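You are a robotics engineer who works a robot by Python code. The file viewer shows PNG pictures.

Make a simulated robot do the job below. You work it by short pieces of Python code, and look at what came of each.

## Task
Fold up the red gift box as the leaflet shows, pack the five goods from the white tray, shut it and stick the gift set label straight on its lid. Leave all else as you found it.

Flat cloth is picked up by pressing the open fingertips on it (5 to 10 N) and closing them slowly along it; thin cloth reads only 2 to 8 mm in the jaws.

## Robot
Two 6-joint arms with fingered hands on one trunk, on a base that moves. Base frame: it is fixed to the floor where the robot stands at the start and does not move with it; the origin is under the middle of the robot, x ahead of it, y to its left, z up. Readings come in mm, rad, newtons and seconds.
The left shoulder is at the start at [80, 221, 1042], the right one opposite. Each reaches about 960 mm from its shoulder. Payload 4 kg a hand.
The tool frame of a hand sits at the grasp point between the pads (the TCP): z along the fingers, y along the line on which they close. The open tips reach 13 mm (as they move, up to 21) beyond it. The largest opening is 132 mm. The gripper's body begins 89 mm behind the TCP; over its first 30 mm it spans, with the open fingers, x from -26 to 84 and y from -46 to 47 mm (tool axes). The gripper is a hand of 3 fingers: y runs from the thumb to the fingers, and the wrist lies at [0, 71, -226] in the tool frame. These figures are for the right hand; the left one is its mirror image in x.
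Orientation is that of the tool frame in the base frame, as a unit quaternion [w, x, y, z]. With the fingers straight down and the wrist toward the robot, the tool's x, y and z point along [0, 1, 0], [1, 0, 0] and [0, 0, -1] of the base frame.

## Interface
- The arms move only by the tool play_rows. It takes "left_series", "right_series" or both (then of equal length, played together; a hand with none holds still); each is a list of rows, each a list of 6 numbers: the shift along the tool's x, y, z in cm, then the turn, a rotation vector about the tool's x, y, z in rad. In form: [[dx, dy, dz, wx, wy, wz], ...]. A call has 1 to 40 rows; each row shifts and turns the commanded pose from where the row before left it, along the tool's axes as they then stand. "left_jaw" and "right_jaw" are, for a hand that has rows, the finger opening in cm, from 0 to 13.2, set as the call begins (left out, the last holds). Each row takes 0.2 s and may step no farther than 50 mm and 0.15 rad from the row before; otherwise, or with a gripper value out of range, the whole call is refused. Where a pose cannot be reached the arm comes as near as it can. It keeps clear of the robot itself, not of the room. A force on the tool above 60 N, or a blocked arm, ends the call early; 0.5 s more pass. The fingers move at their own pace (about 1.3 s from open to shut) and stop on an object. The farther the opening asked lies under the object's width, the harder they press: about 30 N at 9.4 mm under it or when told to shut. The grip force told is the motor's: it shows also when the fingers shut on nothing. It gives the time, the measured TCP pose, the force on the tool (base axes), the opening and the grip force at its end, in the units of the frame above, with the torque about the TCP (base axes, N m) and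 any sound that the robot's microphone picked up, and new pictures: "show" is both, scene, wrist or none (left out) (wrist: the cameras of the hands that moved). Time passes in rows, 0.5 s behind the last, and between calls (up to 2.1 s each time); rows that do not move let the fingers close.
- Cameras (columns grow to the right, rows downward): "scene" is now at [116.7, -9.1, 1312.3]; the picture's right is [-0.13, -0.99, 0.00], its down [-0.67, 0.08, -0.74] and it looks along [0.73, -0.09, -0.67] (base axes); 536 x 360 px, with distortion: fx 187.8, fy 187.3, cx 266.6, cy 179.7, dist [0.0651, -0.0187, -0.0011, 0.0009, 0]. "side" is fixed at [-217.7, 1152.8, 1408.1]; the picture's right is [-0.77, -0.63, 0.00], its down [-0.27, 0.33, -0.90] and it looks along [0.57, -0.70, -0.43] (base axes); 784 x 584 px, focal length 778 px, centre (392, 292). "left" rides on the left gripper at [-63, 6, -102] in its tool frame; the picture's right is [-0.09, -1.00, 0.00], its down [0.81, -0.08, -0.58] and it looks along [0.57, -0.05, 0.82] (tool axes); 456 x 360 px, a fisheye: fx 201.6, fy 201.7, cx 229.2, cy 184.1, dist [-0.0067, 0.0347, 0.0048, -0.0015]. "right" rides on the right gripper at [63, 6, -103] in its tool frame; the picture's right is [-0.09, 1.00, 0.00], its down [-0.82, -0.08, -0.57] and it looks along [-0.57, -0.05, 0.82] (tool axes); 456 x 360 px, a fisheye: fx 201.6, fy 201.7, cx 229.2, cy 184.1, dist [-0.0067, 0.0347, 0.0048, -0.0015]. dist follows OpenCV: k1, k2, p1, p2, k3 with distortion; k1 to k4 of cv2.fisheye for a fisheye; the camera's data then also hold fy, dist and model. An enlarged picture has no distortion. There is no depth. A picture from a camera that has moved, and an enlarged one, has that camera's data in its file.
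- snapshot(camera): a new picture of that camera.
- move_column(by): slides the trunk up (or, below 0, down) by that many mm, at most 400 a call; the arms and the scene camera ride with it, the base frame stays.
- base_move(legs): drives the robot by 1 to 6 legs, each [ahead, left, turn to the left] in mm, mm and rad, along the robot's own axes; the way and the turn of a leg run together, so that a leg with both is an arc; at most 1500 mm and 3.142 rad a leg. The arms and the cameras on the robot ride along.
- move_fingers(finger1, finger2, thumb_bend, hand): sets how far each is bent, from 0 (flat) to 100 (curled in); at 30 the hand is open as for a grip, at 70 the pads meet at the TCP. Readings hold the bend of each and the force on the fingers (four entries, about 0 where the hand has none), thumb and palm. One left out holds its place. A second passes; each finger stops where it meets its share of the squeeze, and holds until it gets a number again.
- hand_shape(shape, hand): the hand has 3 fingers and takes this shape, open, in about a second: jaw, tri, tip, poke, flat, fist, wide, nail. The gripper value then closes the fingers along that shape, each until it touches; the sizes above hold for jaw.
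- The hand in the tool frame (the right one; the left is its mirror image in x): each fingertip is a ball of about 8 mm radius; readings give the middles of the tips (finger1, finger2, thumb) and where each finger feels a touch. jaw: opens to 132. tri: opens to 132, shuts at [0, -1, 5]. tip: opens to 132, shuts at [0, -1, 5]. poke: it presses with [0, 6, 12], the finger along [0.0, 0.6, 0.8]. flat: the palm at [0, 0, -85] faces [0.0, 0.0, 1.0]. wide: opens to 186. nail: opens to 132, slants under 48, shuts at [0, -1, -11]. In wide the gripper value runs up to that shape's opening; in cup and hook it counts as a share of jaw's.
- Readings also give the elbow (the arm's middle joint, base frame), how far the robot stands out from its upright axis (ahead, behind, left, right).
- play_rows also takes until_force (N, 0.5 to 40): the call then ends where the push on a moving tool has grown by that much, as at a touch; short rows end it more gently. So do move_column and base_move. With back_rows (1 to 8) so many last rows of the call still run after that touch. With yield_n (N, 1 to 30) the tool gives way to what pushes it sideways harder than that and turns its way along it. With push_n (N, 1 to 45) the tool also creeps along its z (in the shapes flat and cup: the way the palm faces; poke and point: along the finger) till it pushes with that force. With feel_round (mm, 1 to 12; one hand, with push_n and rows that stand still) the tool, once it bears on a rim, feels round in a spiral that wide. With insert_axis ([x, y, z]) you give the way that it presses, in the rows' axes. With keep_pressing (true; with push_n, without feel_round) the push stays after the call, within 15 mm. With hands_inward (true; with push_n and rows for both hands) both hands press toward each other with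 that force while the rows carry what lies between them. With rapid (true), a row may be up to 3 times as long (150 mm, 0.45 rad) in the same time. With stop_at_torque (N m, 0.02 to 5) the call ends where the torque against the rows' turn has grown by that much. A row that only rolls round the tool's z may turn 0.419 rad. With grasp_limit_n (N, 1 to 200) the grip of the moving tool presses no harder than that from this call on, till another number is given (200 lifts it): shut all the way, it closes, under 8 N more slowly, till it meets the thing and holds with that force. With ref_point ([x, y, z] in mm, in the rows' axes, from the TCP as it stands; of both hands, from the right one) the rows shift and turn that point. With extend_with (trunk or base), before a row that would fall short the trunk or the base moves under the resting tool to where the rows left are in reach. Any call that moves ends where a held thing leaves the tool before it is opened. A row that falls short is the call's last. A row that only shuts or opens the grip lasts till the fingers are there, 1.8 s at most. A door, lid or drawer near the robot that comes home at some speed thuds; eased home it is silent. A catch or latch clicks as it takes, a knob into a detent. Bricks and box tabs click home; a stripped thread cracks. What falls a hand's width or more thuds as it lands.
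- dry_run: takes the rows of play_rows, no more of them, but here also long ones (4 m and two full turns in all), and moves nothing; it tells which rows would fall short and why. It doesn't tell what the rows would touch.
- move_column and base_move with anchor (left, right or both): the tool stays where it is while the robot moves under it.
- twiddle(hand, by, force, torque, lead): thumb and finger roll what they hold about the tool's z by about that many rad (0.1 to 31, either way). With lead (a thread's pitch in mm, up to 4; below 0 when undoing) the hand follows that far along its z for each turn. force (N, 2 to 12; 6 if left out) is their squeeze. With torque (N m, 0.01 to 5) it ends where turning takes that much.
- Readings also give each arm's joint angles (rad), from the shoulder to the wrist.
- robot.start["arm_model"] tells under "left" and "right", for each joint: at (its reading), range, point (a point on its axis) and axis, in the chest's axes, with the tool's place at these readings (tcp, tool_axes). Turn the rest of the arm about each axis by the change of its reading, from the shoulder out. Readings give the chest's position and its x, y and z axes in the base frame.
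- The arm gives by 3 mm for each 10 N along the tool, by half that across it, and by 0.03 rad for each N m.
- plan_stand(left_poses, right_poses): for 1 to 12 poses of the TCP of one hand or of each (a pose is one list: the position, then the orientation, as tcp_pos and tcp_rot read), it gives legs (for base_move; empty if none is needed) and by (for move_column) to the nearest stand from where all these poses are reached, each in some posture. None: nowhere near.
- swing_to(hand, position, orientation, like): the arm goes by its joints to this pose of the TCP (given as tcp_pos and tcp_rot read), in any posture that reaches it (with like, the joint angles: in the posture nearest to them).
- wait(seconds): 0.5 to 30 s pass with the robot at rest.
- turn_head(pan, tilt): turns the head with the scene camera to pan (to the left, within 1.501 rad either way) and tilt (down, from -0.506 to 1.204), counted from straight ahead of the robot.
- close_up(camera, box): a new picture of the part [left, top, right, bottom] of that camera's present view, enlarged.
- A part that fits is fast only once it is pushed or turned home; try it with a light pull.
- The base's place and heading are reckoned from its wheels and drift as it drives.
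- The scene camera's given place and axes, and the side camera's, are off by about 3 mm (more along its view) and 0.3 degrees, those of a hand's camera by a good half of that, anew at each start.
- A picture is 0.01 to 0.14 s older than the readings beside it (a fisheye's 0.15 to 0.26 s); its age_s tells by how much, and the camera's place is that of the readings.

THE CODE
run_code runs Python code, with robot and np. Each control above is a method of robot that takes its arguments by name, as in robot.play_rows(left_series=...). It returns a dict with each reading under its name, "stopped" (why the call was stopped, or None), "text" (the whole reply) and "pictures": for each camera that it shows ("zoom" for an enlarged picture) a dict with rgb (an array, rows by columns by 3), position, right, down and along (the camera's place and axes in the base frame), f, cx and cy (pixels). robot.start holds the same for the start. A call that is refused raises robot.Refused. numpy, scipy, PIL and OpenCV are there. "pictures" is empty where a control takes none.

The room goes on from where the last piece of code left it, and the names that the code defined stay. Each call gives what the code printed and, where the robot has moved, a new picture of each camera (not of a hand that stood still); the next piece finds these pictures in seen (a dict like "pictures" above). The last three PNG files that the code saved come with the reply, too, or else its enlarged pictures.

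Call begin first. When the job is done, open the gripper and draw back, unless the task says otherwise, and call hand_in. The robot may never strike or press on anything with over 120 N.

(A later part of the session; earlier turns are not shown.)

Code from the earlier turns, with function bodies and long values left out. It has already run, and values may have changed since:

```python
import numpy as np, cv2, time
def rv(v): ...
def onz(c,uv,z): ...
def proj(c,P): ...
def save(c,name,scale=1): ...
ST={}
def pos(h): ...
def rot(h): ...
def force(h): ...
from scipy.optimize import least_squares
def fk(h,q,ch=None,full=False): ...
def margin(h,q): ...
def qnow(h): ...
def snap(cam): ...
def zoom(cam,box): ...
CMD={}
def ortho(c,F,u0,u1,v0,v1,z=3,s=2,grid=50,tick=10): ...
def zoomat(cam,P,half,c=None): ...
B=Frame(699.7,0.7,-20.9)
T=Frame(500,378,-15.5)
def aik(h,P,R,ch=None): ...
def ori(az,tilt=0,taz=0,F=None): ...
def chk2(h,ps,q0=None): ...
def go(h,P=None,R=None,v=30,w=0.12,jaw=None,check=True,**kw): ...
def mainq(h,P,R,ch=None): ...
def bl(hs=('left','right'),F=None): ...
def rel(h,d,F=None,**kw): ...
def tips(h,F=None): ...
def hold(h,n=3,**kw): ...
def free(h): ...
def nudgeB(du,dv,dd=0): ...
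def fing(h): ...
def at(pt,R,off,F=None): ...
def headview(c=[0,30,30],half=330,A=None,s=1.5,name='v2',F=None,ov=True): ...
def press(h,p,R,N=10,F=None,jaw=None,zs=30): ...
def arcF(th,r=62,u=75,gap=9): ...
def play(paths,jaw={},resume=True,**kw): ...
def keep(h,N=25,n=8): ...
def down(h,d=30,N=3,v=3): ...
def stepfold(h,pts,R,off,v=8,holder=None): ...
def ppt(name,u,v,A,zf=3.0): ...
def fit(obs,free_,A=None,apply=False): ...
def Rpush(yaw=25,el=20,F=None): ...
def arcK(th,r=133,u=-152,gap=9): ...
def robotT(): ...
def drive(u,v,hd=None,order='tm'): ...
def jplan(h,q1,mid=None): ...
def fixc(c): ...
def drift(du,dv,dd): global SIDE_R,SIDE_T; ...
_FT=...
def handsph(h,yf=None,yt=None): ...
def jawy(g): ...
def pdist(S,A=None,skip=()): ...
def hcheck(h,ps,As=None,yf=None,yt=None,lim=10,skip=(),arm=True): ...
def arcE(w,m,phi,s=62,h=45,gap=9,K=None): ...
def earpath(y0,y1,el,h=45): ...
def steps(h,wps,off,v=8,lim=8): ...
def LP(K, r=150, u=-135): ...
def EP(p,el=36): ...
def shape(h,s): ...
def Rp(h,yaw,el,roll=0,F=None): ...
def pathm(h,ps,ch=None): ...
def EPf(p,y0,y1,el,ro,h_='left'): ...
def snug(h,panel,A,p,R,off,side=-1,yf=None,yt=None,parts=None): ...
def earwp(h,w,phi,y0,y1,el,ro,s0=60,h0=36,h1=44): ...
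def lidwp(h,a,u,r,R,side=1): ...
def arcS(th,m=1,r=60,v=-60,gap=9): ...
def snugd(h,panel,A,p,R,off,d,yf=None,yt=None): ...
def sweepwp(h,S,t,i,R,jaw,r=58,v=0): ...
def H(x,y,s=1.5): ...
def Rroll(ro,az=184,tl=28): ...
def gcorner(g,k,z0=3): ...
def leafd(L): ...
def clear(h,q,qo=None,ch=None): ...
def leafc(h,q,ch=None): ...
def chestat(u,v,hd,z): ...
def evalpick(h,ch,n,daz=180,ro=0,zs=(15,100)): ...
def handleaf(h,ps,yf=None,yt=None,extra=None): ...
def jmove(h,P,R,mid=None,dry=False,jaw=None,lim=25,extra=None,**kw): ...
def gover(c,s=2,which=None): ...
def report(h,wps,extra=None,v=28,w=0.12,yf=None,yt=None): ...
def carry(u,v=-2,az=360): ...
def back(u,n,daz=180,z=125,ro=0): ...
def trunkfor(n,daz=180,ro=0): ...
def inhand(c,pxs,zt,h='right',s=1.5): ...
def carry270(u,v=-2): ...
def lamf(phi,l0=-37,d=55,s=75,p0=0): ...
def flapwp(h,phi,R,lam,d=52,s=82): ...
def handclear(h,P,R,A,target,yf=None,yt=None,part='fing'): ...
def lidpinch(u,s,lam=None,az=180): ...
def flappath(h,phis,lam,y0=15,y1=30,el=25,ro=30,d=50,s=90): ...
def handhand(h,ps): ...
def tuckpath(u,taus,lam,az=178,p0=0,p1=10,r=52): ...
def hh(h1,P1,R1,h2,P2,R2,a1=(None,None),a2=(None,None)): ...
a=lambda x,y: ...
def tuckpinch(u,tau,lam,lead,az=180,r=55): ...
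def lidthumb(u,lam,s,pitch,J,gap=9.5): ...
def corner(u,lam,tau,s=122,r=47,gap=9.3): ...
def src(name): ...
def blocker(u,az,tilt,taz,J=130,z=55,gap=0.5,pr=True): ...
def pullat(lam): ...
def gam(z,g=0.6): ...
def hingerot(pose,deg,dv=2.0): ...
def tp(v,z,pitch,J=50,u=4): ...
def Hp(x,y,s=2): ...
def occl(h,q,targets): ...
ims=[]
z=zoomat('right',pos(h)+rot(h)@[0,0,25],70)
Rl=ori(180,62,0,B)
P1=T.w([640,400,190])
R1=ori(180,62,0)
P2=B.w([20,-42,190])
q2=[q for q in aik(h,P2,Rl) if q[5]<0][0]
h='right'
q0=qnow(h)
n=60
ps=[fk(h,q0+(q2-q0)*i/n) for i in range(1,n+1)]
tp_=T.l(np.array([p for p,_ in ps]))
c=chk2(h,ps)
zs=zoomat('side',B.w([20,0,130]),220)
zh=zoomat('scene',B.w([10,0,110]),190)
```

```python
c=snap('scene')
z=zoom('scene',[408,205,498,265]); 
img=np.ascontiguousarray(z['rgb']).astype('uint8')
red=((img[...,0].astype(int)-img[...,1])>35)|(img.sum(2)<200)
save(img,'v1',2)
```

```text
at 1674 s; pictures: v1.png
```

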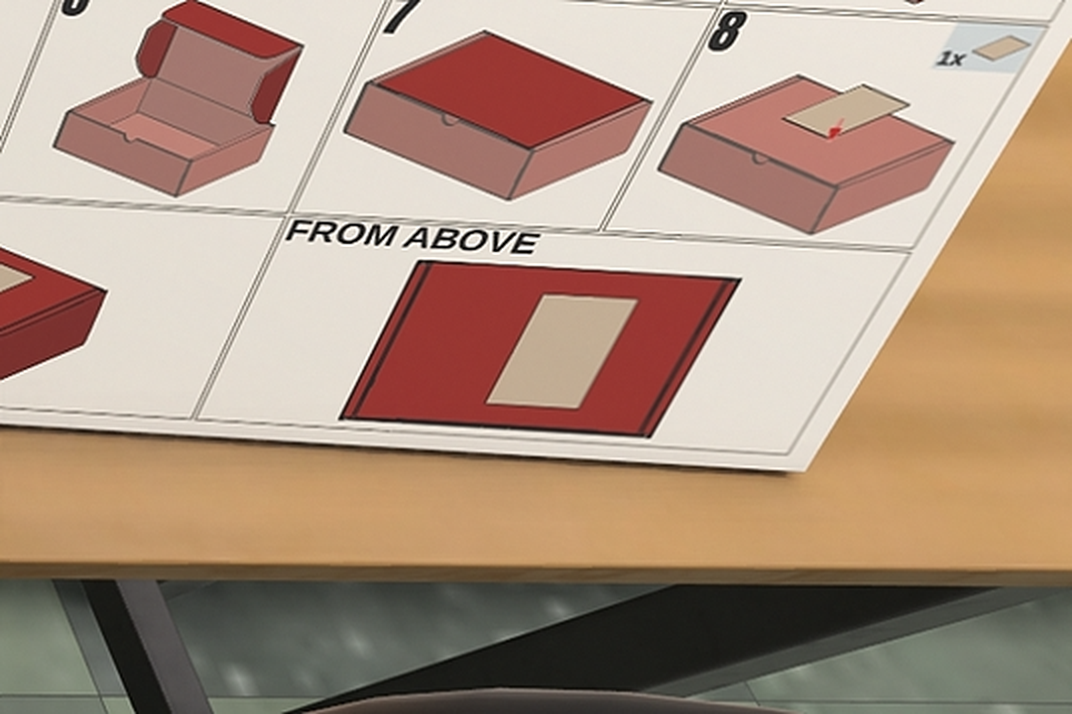

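```python
code='''
from scipy.ndimage import map_coordinates
def edgeline(g,a,b,w=4,t0=0.1,t1=0.9,n=40,mode='edge',sgn=0):
    """g: grey image; fit a line to the strongest edge (or bright ridge) near segment a-b; returns homogeneous line, rms"""
    a=np.array(a,float); b=np.array(b,float); d=(b-a)/np.linalg.norm(b-a); nn=np.array([-d[1],d[0]]); s=np.arange(-w,w+0.01,0.25); P=[]
    for t in np.linspace(t0,t1,n):
        p=a+(b-a)*t; v=np.mean([map_coordinates(g,[(p[1]+k*d[1])+s*nn[1],(p[0]+k*d[0])+s*nn[0]],order=1) for k in(-1,0,1)],0)
        e=np.gradient(v) if mode=='edge' else v-v.min()
        e=np.abs(e) if sgn==0 else np.maximum(e*sgn,0)
        i=e.argmax(); m=(np.abs(s-s[i])<=1.5); ww=np.maximum(e[m]-0.3*e[i],0)
        if ww.sum()>0: P.append(p+nn*(ww@s[m])/ww.sum())
    P=np.array(P); k=np.ones(len(P),bool)
    for it in range(4):
        c=P[k].mean(0); N=np.linalg.svd(P[k]-c)[2][1]; r=(P-c)@N; k=np.abs(r)<max(0.3,2*np.median(np.abs(r)))
    return np.r_[N,-N@c],r[k].std()
def quad(g,Q,ts={},**kw):
    L=[edgeline(g,Q[i],Q[(i+1)%4],**{**kw,**ts.get(i,{})}) for i in range(4)]
    X=[np.cross(L[i-1][0],L[i][0]) for i in range(4)]
    return np.array([x[:2]/x[2] for x in X]),np.round([l[1] for l in L],2)
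'''
open('lib30.py','w').write(code); exec(code)
g=img[...,1].astype(float)
Qb,e1=quad(g,[Hp(*p) for p in [(418,260),(741,279),(651,437),(339,419)]],ts={0:dict(t0=0.45)},w=3)
Ql,e2=quad(g,[Hp(*p) for p in [(542,294),(639,299),(579,408),(487,403)]],w=3)
Hm=cv2.getPerspectiveTransform(np.float32(Qb),np.float32([[-129,84.2],[129,84.2],[129,-84.2],[-129,-84.2]]))
Lq=cv2.perspectiveTransform(np.float32([Ql]),Hm)[0]; print(e1,e2,Lq.round(1),Lq.mean(0))
Hs_=np.diag([3,-3,1.])@np.array([[1,0,150],[0,1,-100],[0,0,1.]])@Hm
save(cv2.warpPerspective(img,Hs_,(900,600),flags=cv2.INTER_CUBIC),'v1')
```

```text
[0.07 0.03 0.04 0.03] [0.09 0.02 0.05 0.03] [[-17.1  56.7]
 [ 57.9  56.7]
 [ 57.8 -57.4]
 [-17.3 -57.4]] [20.342 -0.35 ]
at 1674 s; pictures: v1.png
```

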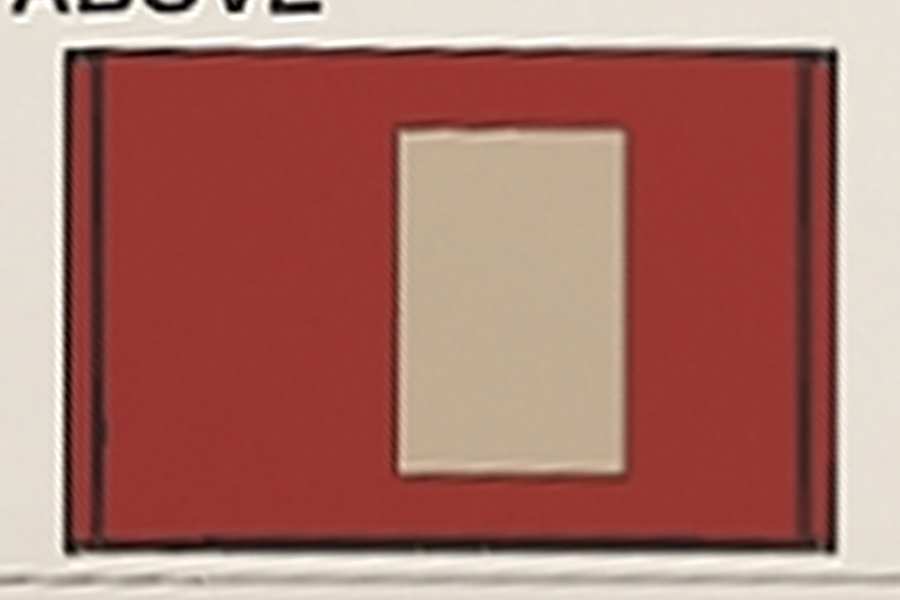

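```python
h='right'
go(h,[(B.w([20,-42,136]),Rl)],v=8); hold(h,3); bl(h,B)
zh=zoomat('scene',B.w([0,0,85]),160); save(zh,'v2',2)
zs=zoomat('side',B.w([20,0,95]),170); save(zs,'v1')
save(ortho(zh,B,-150,150,-110,110,z=78,s=3),'v3')
```

```text
right p [ 18.7 -43.3 137.3] cmd [ 20. -42. 136.] z [ 0.01  0.88 -0.47] y [ 0.   -0.47 -0.88] F [-0.1 -0.1  0.1] gap 0.1 gf 7.9 ff [3.3, 3.5, 0.0, 0.1, 6.9, 0.0] m 0.57
at 1676 s; pictures: scene, right, side, v2.png, v1.png, v3.png
```

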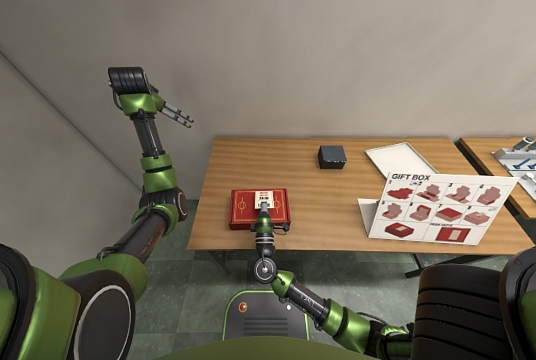

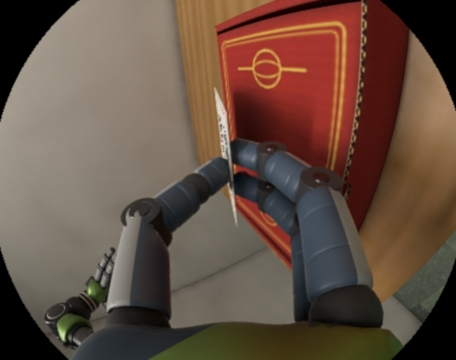

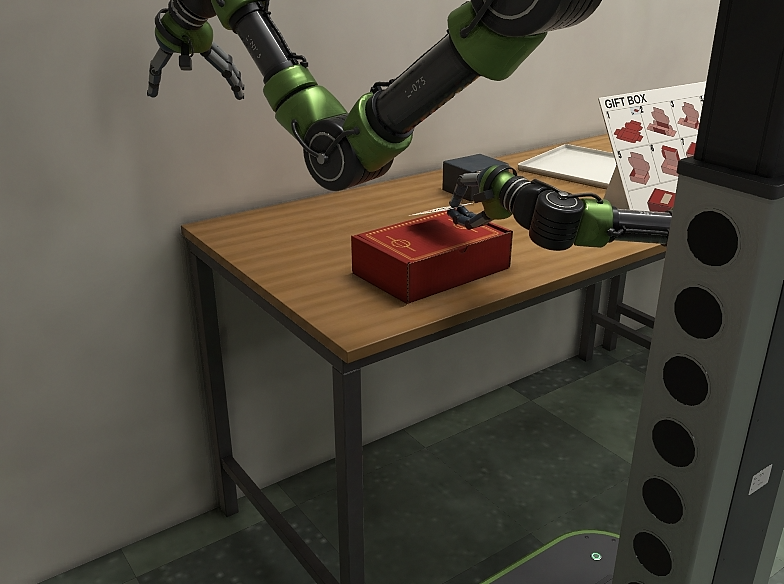

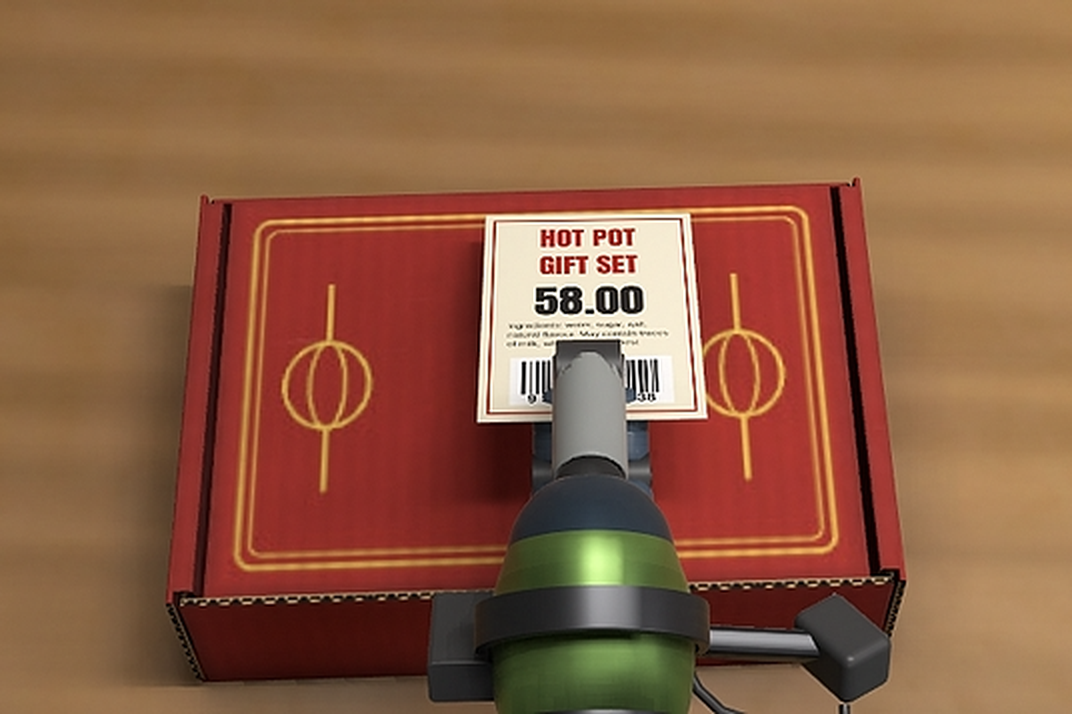

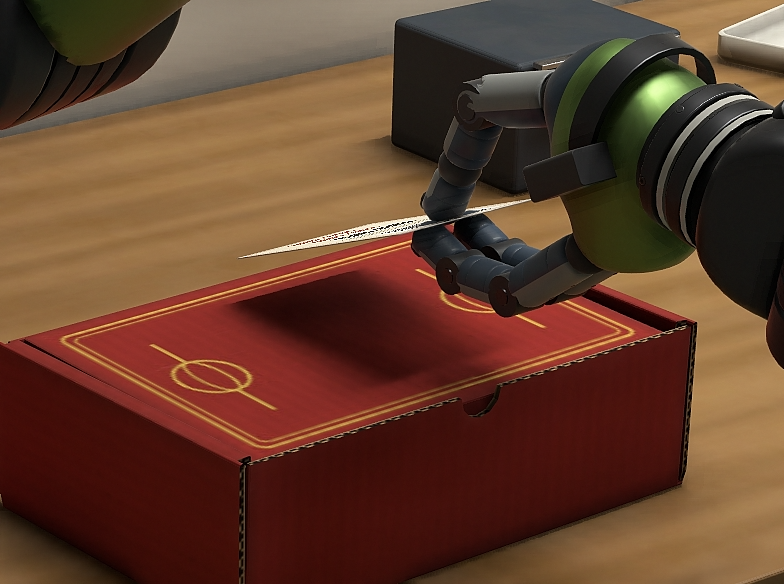

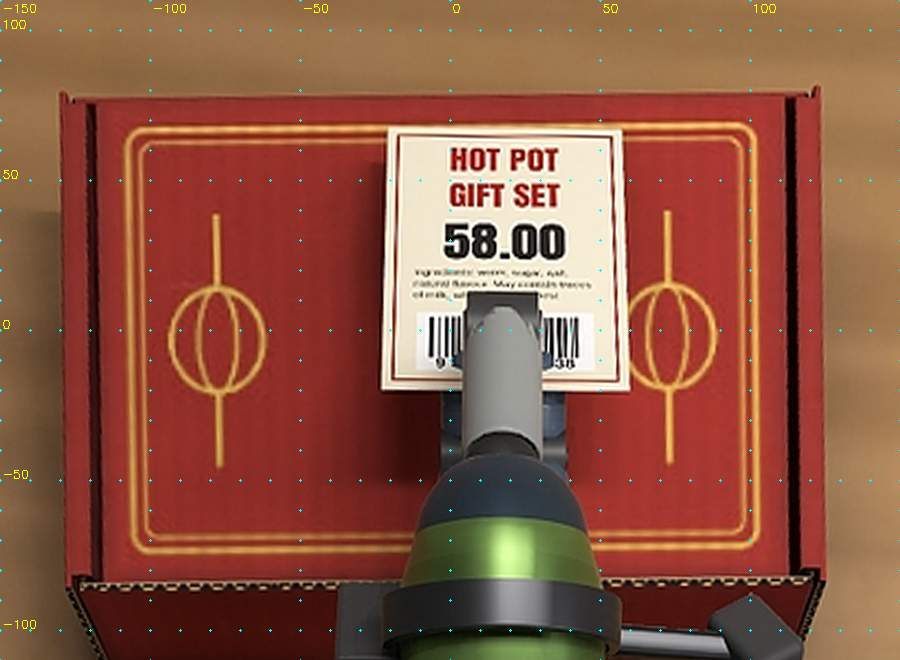

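```python
code='''
def lidz(v): return 79.0-(82-v)*LIDS[0]
def onlid(c,uv):
    p=B.l(onz(c,uv,800+78))
    for i in range(3): p=B.l(onz(c,uv,800+lidz(p[1])))
    return p
def fitlid(c,apply=False,ts=None):
    g=c['rgb'][...,1].astype(float)
    Q=[proj(c,B.w([u,v,lidz(v)])) for u,v in[(-104.5,70.5),(104.5,70.5),(104.5,-70.5),(-104.5,-70.5)]]
    def seg(a,b,parts):
        P=[]
        for t0,t1 in parts:
            l,e=edgeline(g,a,b,w=2.5,t0=t0,t1=t1,n=15,mode='ridge')
            for t in(t0,t1): p=np.array(a)+(np.array(b)-a)*t; P.append(p-l[:2]*(l[:2]@p+l[2]))
        return np.array([onlid(c,p) for p in P])
    ts=ts or {}
    S=[seg(Q[i],Q[(i+1)%4],ts.get(i,d)) for i,d in enumerate([[(0.05,0.3),(0.83,0.95)],[(0.08,0.92)],[(0.05,0.17),(0.68,0.95)],[(0.08,0.92)]])]
    def res(x):
        du,dv,a,w,d=x; r=[]
        for i,P in enumerate(S):
            X=(P[:,:2]-[du,dv])@np.array([[np.cos(a),-np.sin(a)],[np.sin(a),np.cos(a)]])
            r+=list([X[:,1]-d,X[:,0]-w,X[:,1]+d,X[:,0]+w][i])
        return r
    s=least_squares(res,[0,0,0,104,70]); du,dv,a,w,d=s.x
    print('lid du %.1f dv %.1f yaw %.2f  half %.1f %.1f  res %.2f'%(du,dv,np.degrees(a),w,d,np.abs(s.fun).max()))
    if apply: nudgeB(du,dv,np.degrees(a))
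    return du,dv,np.degrees(a)
LW,LL=76.2,114.3
def labcorners(x):
    """x: far edge middle u,v,z, yaw, tilt(near end up), roll"""
    R=rv(np.array([0,0,np.radians(x[3])]))@rv(np.array([-np.radians(x[4]),0,0]))@rv(np.array([0,np.radians(x[5]),0]))
    return np.array(x[:3])+np.array([[-LW/2,0,0],[LW/2,0,0],[LW/2,-LL,0],[-LW/2,-LL,0]])@R.T,R
def labquad(c,Q,ts=None):
    g=c['rgb'][...,2].astype(float)
    for w in(3,2): Q,e=quad(g,Q,ts=ts or {},w=w,sgn=1)
    return Q,e
def fitlabel(c,Q,x0,pinch=None,onl=False,roll0=True):
    def res(x):
        C,R=labcorners(x); r=list((np.array([proj(c,B.w(p)) for p in C])-Q).ravel()/0.2)
        if pinch is not None: r.append((pinch-x[:3])@R[:,2]/0.7)
        if onl: r+=[(C[0,2]-lidz(C[0,1])-0.3)/0.2,(C[1,2]-lidz(C[1,1])-0.3)/0.2]
        elif roll0: r.append(x[5]/1.0)
        return r
    s=least_squares(res,x0); print('label far-edge u %.1f v %.1f z %.1f yaw %.2f tilt %.1f roll %.1f'%tuple(s.x),' res px',(s.fun[:8]*0.2).round(1)); return s.x
'''
LIDS=[0.022]
open('lib31.py','w').write(code); exec(code)
nudgeB(-2.3,-2.7,0.45)
fitlid(zh,True); fitlid(zh,True)
Q,e=labquad(zh,[Hp(*p) for p in [(486,214),(690,213),(708,419),(477,422)]],{2:dict(t0=0.8,t1=0.97)})
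print(Q.round(1),e)
pin=B.l(pos('right')+rot('right')@[0,-0.7,4.5]); print(pin)
x=fitlabel(zh,Q,[20,55,98,0,22,0],pin)
print('pinch in label',(pin-x[:3])@labcorners(x)[1])
```

```text
lid du -0.1 dv 0.2 yaw 0.06  half 104.3 69.5  res 0.18
lid du 0.0 dv 0.1 yaw 0.01  half 104.3 69.5  res 0.17
[[242.6 105.1]
 [344.8 109.4]
 [353.5 210.2]
 [238.  210.6]] [1.05 0.12 0.   0.11]
[ 20.87  -36.773 135.806]
label far-edge u 21.4 v 56.6 z 97.9 yaw -0.42 tilt 21.6 roll 2.9  res px [-0.2  1.2  0.1 -1.2  0.2  1.  -0.1 -1.1]
pinch in label [   0.159 -100.785    0.793]
at 1676 s; pictures: none, as the robot has not moved
```

```python
def labquad(c,Q,ts=None):
    g=c['rgb'][...,2].astype(float)
    Q=np.array(Q,float)
    for w in(1.75,1.5): Q,e=quad(g,Q,ts=ts or {},w=w,sgn=1)
    return Q,e
def drawq(c,Q,name,s=4,box=None):
    im=cv2.resize(np.ascontiguousarray(c['rgb']).astype('uint8'),None,fx=s,fy=s,interpolation=cv2.INTER_CUBIC)
    for p in Q: cv2.circle(im,tuple(np.round(((np.array(p)+0.5)*s-0.5)*16).astype(int)),48,(0,255,255),1,cv2.LINE_AA,4)
    a=((Q.min(0)-30)*s).astype(int).clip(0); b=((Q.max(0)+30)*s).astype(int); save(im[a[1]:b[1],a[0]:b[0]],name)
Q,e=labquad(zh,[Hp(*p) for p in [(485,213),(691,212),(708,419),(477,422)]],{2:dict(t0=0.02,t1=0.98)})
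print(Q.round(1),e); drawq(zh,Q,'v1')
x=fitlabel(zh,Q,[20,55,98,0,22,0],pin)
print('pinch in label',(pin-x[:3])@labcorners(x)[1])
C,_=labcorners(x); print([proj(fixc(zs),B.w(p)).round(1) for p in C])
```

```text
[[242.5 106.5]
 [344.5 106.2]
 [353.4 208.9]
 [238.  210.8]] [0.31 0.11 0.1  0.11]
label far-edge u 21.2 v 57.5 z 97.8 yaw -0.40 tilt 21.4 roll 0.9  res px [-0.2  0.3  0.2 -0.3  0.2  0.2 -0.2 -0.3]
pinch in label [   0.268 -101.648    1.024]
[array([236.1, 261.4]), array([369.2, 228.9]), array([534.4, 202.7]), array([397.2, 236.8])]
at 1676 s; pictures: v1.png
```

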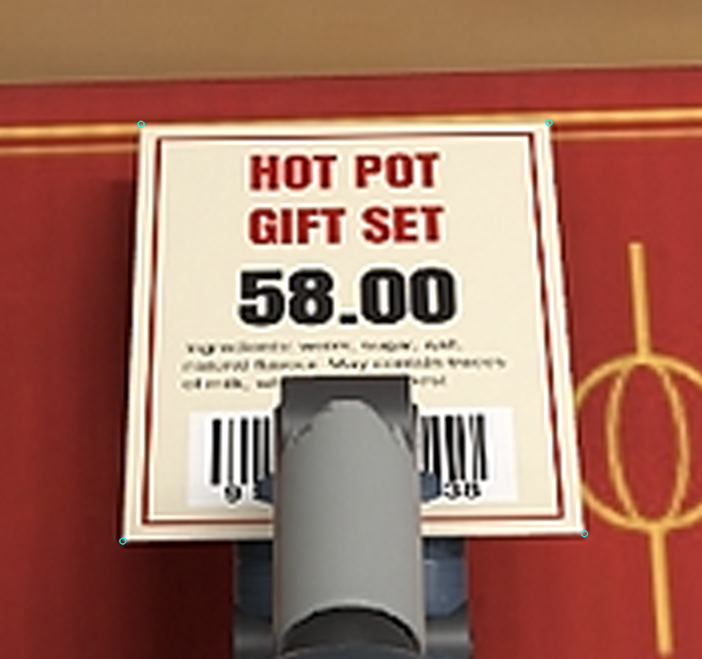

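```python
h='right'
qr=[q for q in aik(h,B.w([20,-42,109]),Rl) if q[5]<0][0]
def lpress(u,v,z,az,tilt,taz,J=100):
    R=ori(az,tilt,taz,B); return at([u,v,z],R,[0,jawy(J)[0],5],B)
for az,tilt,taz in [(180,0,0),(180,10,0),(180,20,0),(180,-10,0),(185,5,270),(190,10,270),(195,20,275),(196,30,276)]:
    P,R=lpress(20,47,90,az,tilt,taz); q=mainq('left',P,R)
    print(az,tilt,taz,q.round(2),'m %.2f'%margin('left',q),np.round(clear('left',q,qr)),B.l(P+np.array([[12,57.5,5],[-12,57.5,5],[0,-59,4]])@R.T).round().tolist())
def about(pose,c,w):
    Q=rv(B.d(w)*np.pi/180); c=B.w(c); return (c+Q@(pose[0]-c),Q@pose[1])
P,R=about(CMD[h],[21,57,98],[0,-0.7,0.4])
go(h,[(P+B.d([-0.9,0,-14.5]),R)],v=4); hold(h,3); bl(h,B)
def meas(x0,onl=False,name='v1'):
    global zh,pin,Q
    zh=zoomat('scene',B.w([0,0,85]),160); fitlid(zh,True)
    pin=B.l(pos('right')+rot('right')@[0,-0.7,4.5])
    g=zh['rgb'][...,2].astype(float); Q=np.array([proj(zh,B.w(p)) for p in labcorners(x0)[0]])
    m=(g>150)&(zh['rgb'][...,0]>170); a=(Q.min(0)-12).astype(int); b=(Q.max(0)+12).astype(int); mm=np.zeros_like(m); mm[a[1]:b[1],a[0]:b[0]]=m[a[1]:b[1],a[0]:b[0]]
    ys,xs=np.nonzero(mm); Pp=np.c_[xs,ys]; Q=np.array([Pp[np.argmax(Pp@d)]+0.4*np.array(d) for d in([-1,-1],[1,-1],[1,1],[-1,1])],float)
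    Q,e=labquad(zh,Q,{2:dict(t0=0.02,t1=0.98)}); print('edge rms',e); drawq(zh,Q,name)
    return fitlabel(zh,Q,x0,pin if onl!=2 else None,bool(onl))
x=meas([20.3,57.5,83,0,21.4,0])
zs=zoomat('side',B.w([20,0,90]),110); save(zs,'v2')
```

```text
180 0 0 [-0.44  0.35  0.    1.65 -0.3  -1.37 -2.71] m 0.29 [  8. 166.] [[32.0, 47.0, 90.0], [8.0, 47.0, 90.0], [20.0, 164.0, 91.0]]
180 10 0 [-0.47  0.26  0.    1.77 -0.4  -1.25 -2.66] m 0.34 [ 14. 157.] [[32.0, 47.0, 90.0], [8.0, 47.0, 90.0], [20.0, 162.0, 111.0]]
180 20 0 [-0.52  0.17  0.    1.85 -0.53 -1.11 -2.58] m 0.42 [ 13. 154.] [[32.0, 47.0, 90.0], [8.0, 47.0, 90.0], [20.0, 156.0, 131.0]]
180 -10 0 [-0.4   0.45  0.    1.5  -0.21 -1.46 -2.74] m 0.27 [ 13. 155.] [[32.0, 47.0, 90.0], [8.0, 47.0, 90.0], [20.0, 162.0, 71.0]]
185 5 270 [-0.4   0.33  0.    1.68 -0.27 -1.36 -2.62] m 0.38 [ 15. 163.] [[32.0, 48.0, 91.0], [8.0, 46.0, 89.0], [10.0, 163.0, 90.0]]
190 10 270 [-0.36  0.31  0.    1.7  -0.23 -1.36 -2.53] m 0.47 [ 23. 161.] [[32.0, 49.0, 92.0], [8.0, 45.0, 88.0], [-0.0, 162.0, 87.0]]
195 20 275 [-0.29  0.25  0.    1.75 -0.12 -1.3  -2.44] m 0.56 [ 41. 152.] [[31.0, 50.0, 94.0], [9.0, 44.0, 86.0], [-9.0, 160.0, 84.0]]
196 30 276 [-0.22  0.2   0.    1.77  0.05 -1.21 -2.42] m 0.58 [ 60. 136.] [[30.0, 50.0, 96.0], [10.0, 44.0, 84.0], [-10.0, 159.0, 81.0]]
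right p [ 20.3 -42.6 122.5] cmd [ 21.4 -39.8 121.5] z [ 0.01  0.88 -0.47] y [ 0.01 -0.47 -0.88] F [ 0.2 -0.1 -0.1] gap 0.1 gf 8.4 ff [3.4, 3.5, 0.1, 0.1, 6.8, 0.0] m 0.61
lid du -0.0 dv 0.1 yaw 0.01  half 104.3 69.5  res 0.18
edge rms [0.1  0.13 0.12 0.12]
label far-edge u 20.1 v 56.5 z 82.6 yaw -0.16 tilt 21.6 roll -0.1  res px [-0.2  0.1  0.2 -0.1  0.1  0.  -0.1 -0.1]
at 1678 s; pictures: scene, right, side, v1.png, v2.png
```

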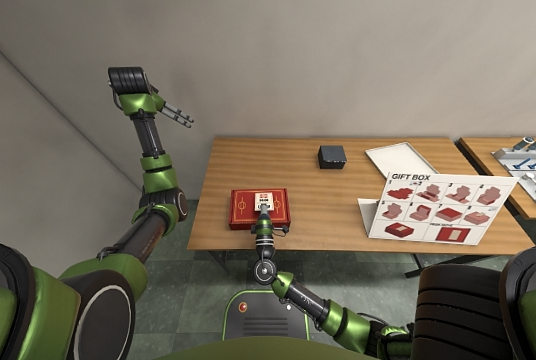

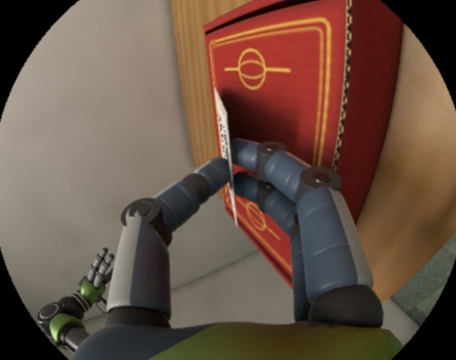

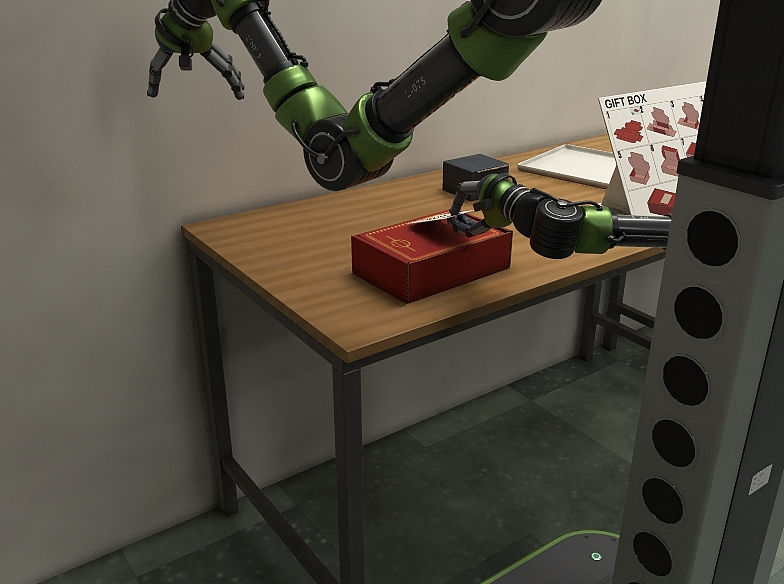

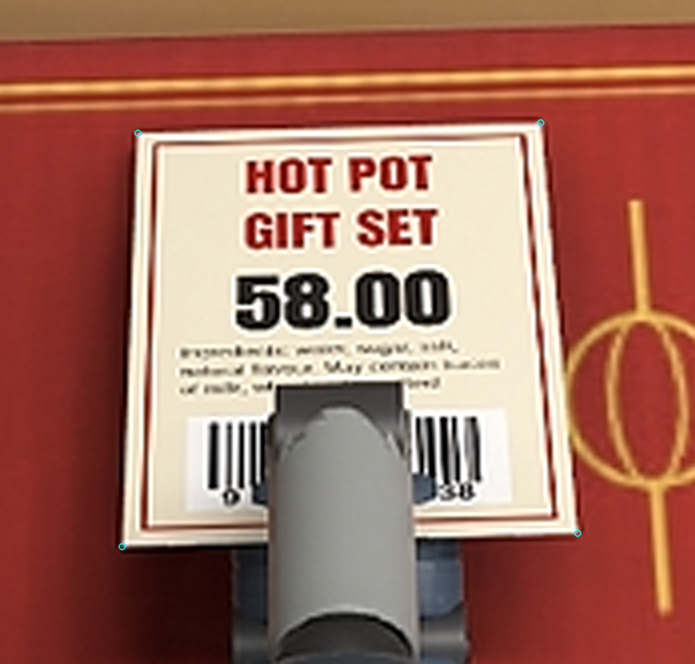

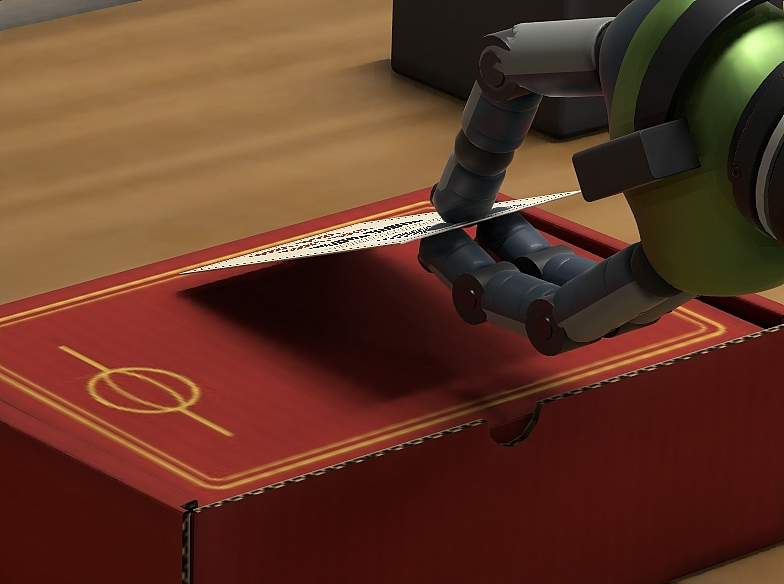

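```python
h='left'
def lpress1(u,v,z,J=100,R=None):
    R=ori(196,30,276,B) if R is None else R; return at([u,v,z],R,[-12,jawy(J)[0],5],B)
Pw,Rw=lpress1(-15,92,122)
wl=[(B.w([-200,200,260]),ori(220,30,300,B)),(Pw+B.d([-30,10,50]),Rw),(Pw,Rw)]
report(h,wl,yf=jawy(100)[0],yt=jawy(100)[1])
free(h); go(h,wl,v=22,jaw=100); hold(h,3); bl(F=B); print(tips(h,B).round(1))
x=meas(x)
zs=zoomat('side',B.w([20,0,90]),140); save(zs,'v2')
zl=zoomat('left',B.w([20,30,85]),90); save(zl,'v3',1.5)
```

```text
near: {}
16 {'e': 0.0, 'm': 0.42, 'jump': 0.04, 'arm': 67, 'room': 163, 'q': array([-0.15,  0.34,  0.  ,  1.69,  0.1 , -1.27, -2.49])} hand-leaf 469 good-box 999
left p [-22.9 151.8 126.2] cmd [-22.  150.3 127.2] z [ 0.49  0.05 -0.87] y [ 0.26 -0.96  0.09] F [-0.1  0.2 -0.4] gap 99.6 gf 0.0 ff [0.0, 0.0, 0.0, 0.1, 0.0, 0.0] m 0.52
right p [ 21.  -42.7 122.5] cmd [ 21.4 -39.8 121.5] z [ 0.01  0.88 -0.47] y [ 0.01 -0.47 -0.88] F [ 0.1  0.1 -0.2] gap 0.1 gf 7.8 ff [3.6, 3.7, 0.1, 0.0, 7.4, 0.1] m 0.61
[[-15.6  92.6 121.2]
 [  4.9  99.2 132.7]
 [-35.5 208.6 117. ]]
lid du 0.0 dv 0.0 yaw 0.00  half 104.3 69.4  res 0.15
edge rms [0.07 0.13 0.13 0.11]
label far-edge u 21.1 v 56.2 z 83.3 yaw -0.38 tilt 21.2 roll -0.4  res px [-0.1  0.1  0.1 -0.1  0.2  0.1 -0.2 -0.1]
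at 1683 s; pictures: scene, left, side, v1.png, v2.png, v3.png
```

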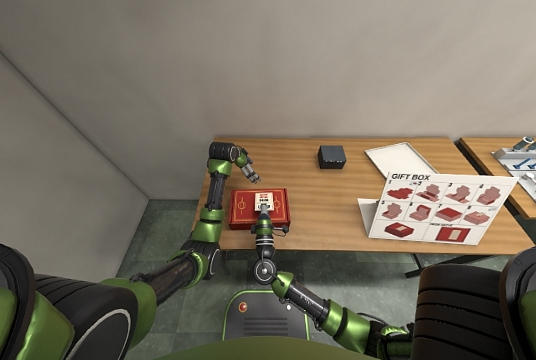

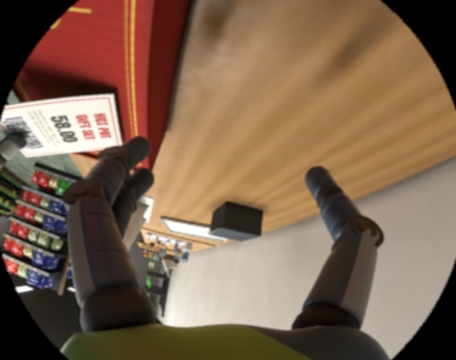

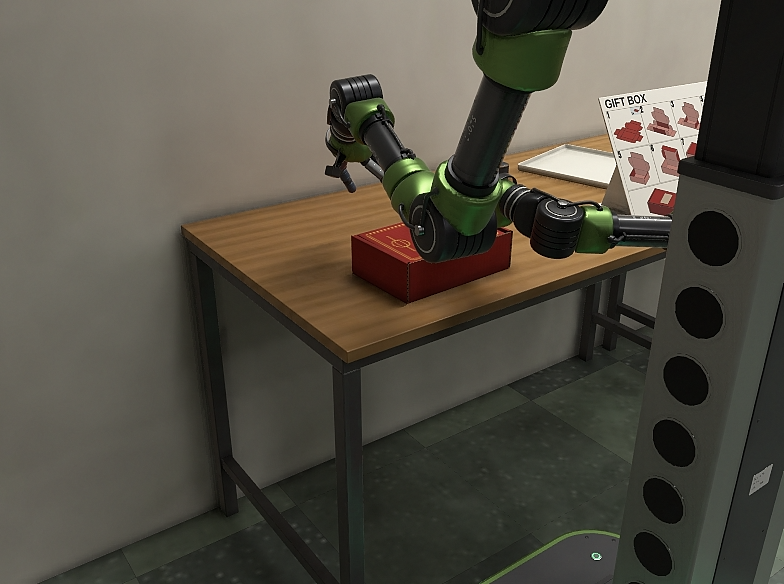

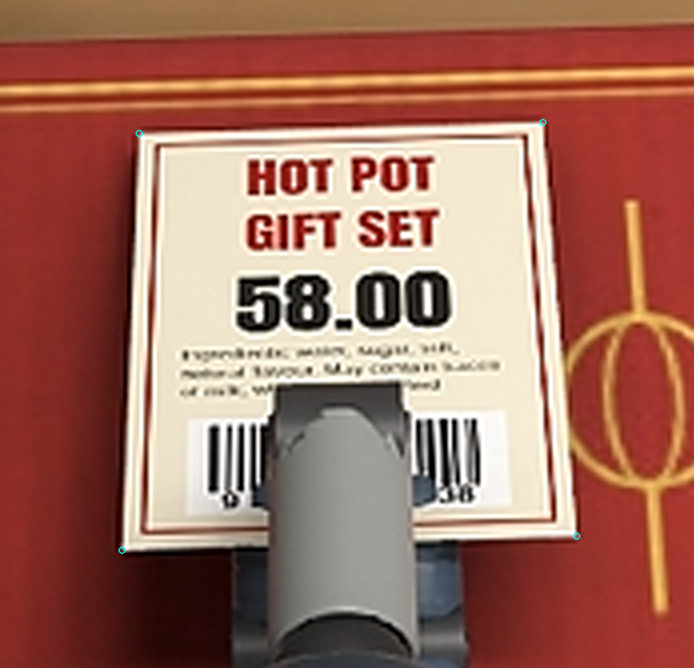

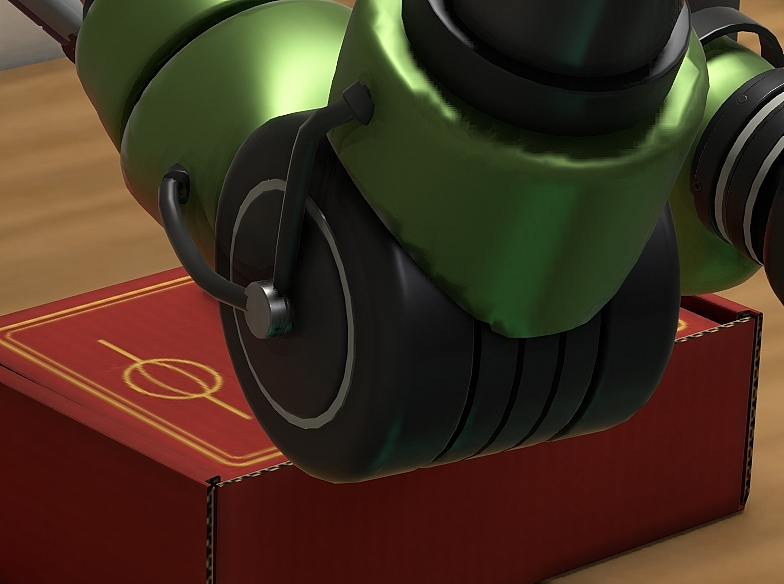

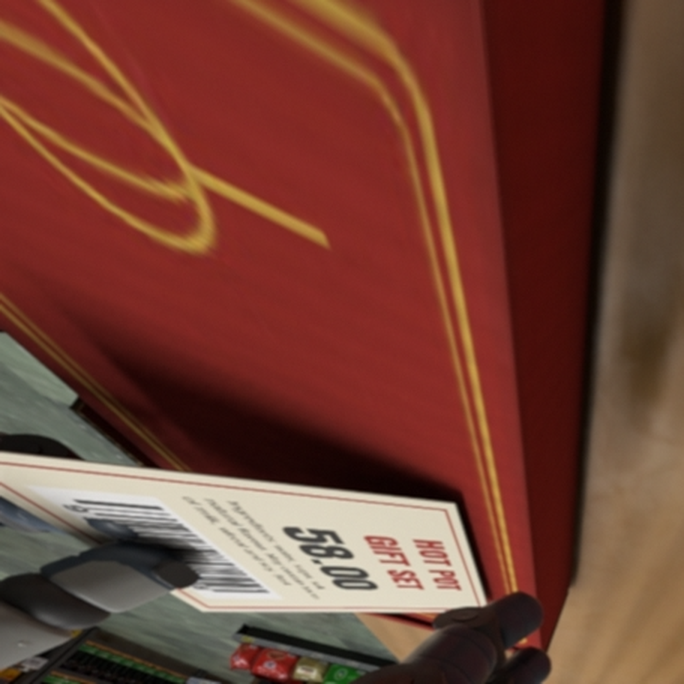

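```python
h='right'
P,R=about(CMD[h],[21,56,83],[0,0.2,0.3])
go(h,[(P+B.d([-0.7,0.9,-2.5]),R)],v=2); hold(h,3); bl(h,B)
x=meas(x)
d=np.array([20.3-x[0],57.2-x[1],0]); print(d)
rel(h,[0.7*d[0],0.7*d[1],-3.0],F=B,v=1.5); hold(h,2); bl(h,B)
x=meas(x)
zl=zoomat('left',B.w([20,30,85]),70); save(zl,'v3',1.5)
zr=zoomat('right',B.w([20,-20,95]),80); save(zr,'v2',1.5)
```

```text
right p [ 20.9 -40.8 119.8] cmd [ 21.4 -38.9 119. ] z [ 0.    0.88 -0.47] y [ 0.01 -0.47 -0.88] F [-0.   0.3 -0.1] gap 0.1 gf 7.8 ff [3.7, 3.7, 0.1, 0.1, 7.4, 0.0] m 0.61
lid du 0.1 dv 0.0 yaw 0.00  half 104.3 69.5  res 0.15
edge rms [0.12 0.14 0.12 0.11]
label far-edge u 20.3 v 56.4 z 80.9 yaw 0.15 tilt 21.3 roll -0.5  res px [-0.2  0.   0.1 -0.   0.3 -0.  -0.3 -0. ]
[-0.036  0.761  0.   ]
right p [ 20.5 -40.4 116.6] cmd [ 21.2 -38.4 116. ] z [ 0.    0.88 -0.47] y [ 0.01 -0.47 -0.88] F [ 0.1  0.  -0.3] gap 0.1 gf 7.9 ff [3.7, 3.7, 0.0, 0.0, 7.5, 0.0] m 0.63
lid du -0.0 dv 0.0 yaw -0.00  half 104.2 69.4  res 0.15
edge rms [0.11 0.11 0.15 0.11]
label far-edge u 19.3 v 57.8 z 77.6 yaw 0.18 tilt 21.2 roll -0.4  res px [-0.2 -0.   0.2  0.   0.3 -0.  -0.3 -0. ]
at 1686 s; pictures: scene, right, side, v1.png, v3.png, v2.png
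```

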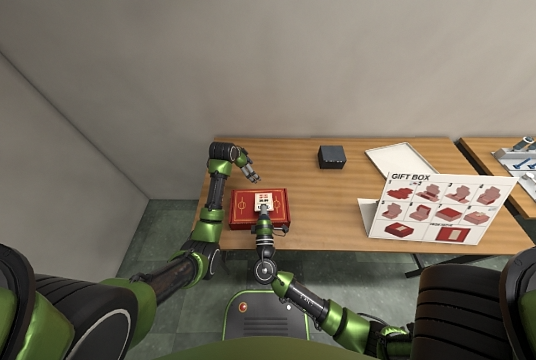

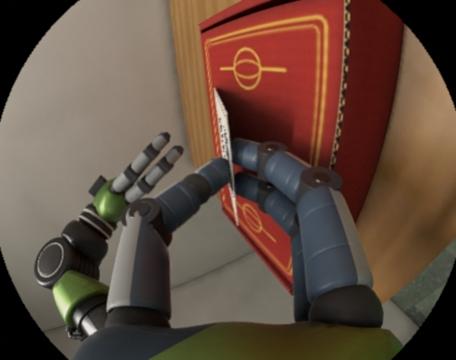

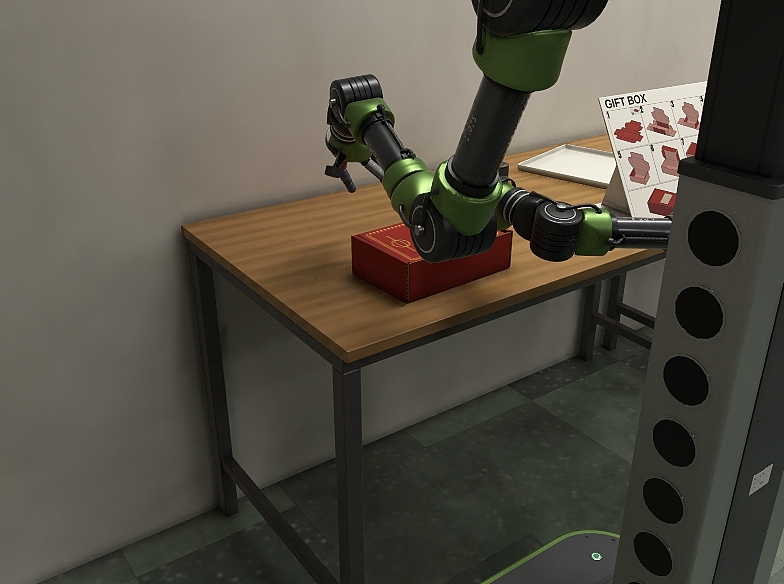

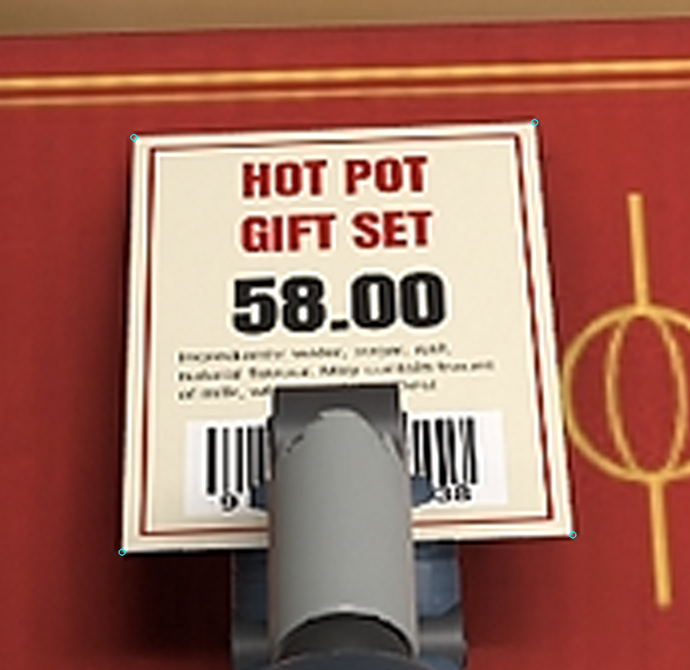

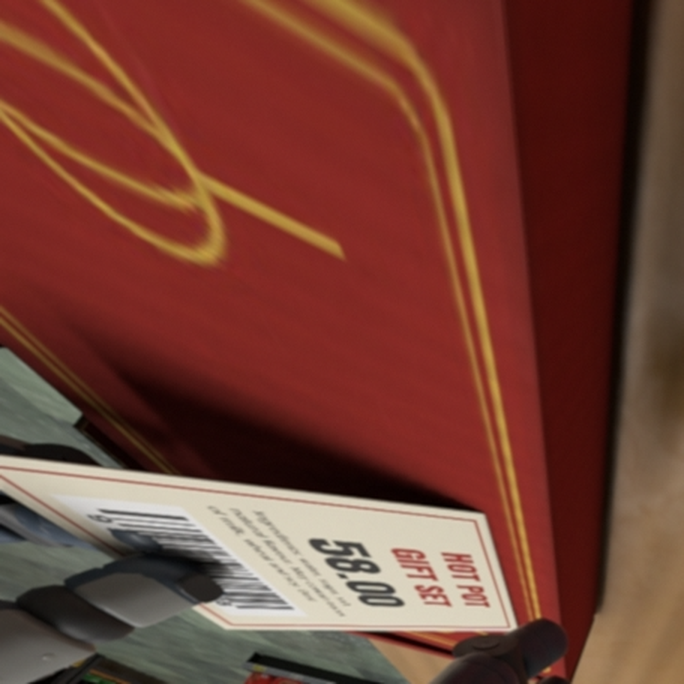

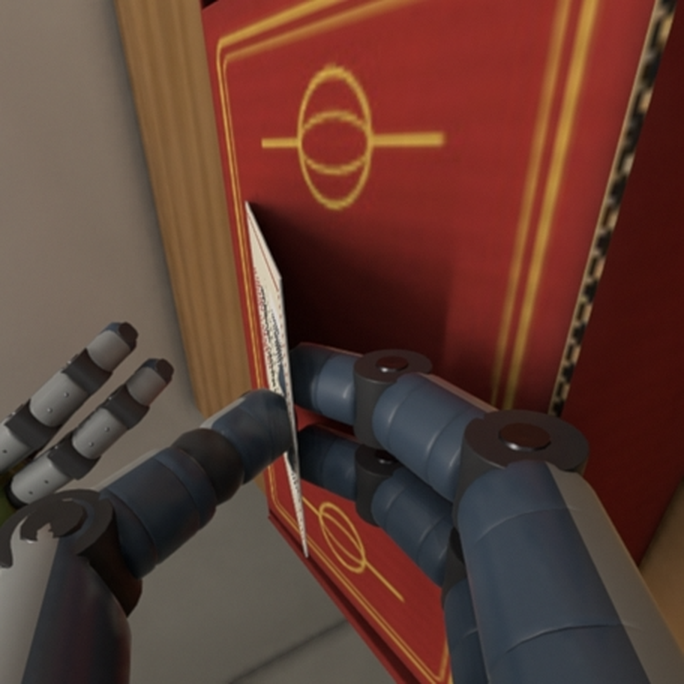

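```python
h='right'
rel(h,[0.7,-1.5,-4.0],F=B,v=1.5); hold(h,2); bl(h,B)
x=meas(x); x=fitlabel(zh,Q,x,pin,True); x2=fitlabel(zh,Q,x,None,True)
print('far corners on lid',onlid(zh,Q[0]).round(1),onlid(zh,Q[1]).round(1))
zl=zoomat('left',B.w([20,30,85]),70); save(zl,'v3',1.5)
zr=zoomat('right',B.w([20,-50,90]),80); save(zr,'v2',1.5)
```

```text
right p [ 22.5 -41.8 112.8] cmd [ 21.9 -39.9 112. ] z [ 0.    0.88 -0.47] y [ 0.02 -0.47 -0.88] F [ 0.1  0.2 -0. ] gap 0.1 gf 8.1 ff [3.4, 3.5, 0.0, 0.0, 6.8, 0.0] m 0.63
lid du -0.0 dv 0.0 yaw -0.00  half 104.2 69.4  res 0.14
edge rms [0.09 0.12 0.12 0.08]
label far-edge u 19.7 v 57.2 z 76.8 yaw 0.63 tilt 19.6 roll 0.2  res px [-0.2  0.1  0.2 -0.1  0.2  0.  -0.2 -0.1]
label far-edge u 19.7 v 56.1 z 78.7 yaw 0.61 tilt 19.7 roll 0.1  res px [-0.3  0.   0.3 -0.2  0.3  0.  -0.3  0. ]
label far-edge u 19.7 v 56.1 z 78.7 yaw 0.61 tilt 19.7 roll 0.1  res px [-0.3  0.1  0.3 -0.1  0.3  0.  -0.3  0. ]
far corners on lid [-18.2  55.9  78.4] [57.6 56.4 78.4]
at 1688 s; pictures: scene, right, side, v1.png, v3.png, v2.png
```

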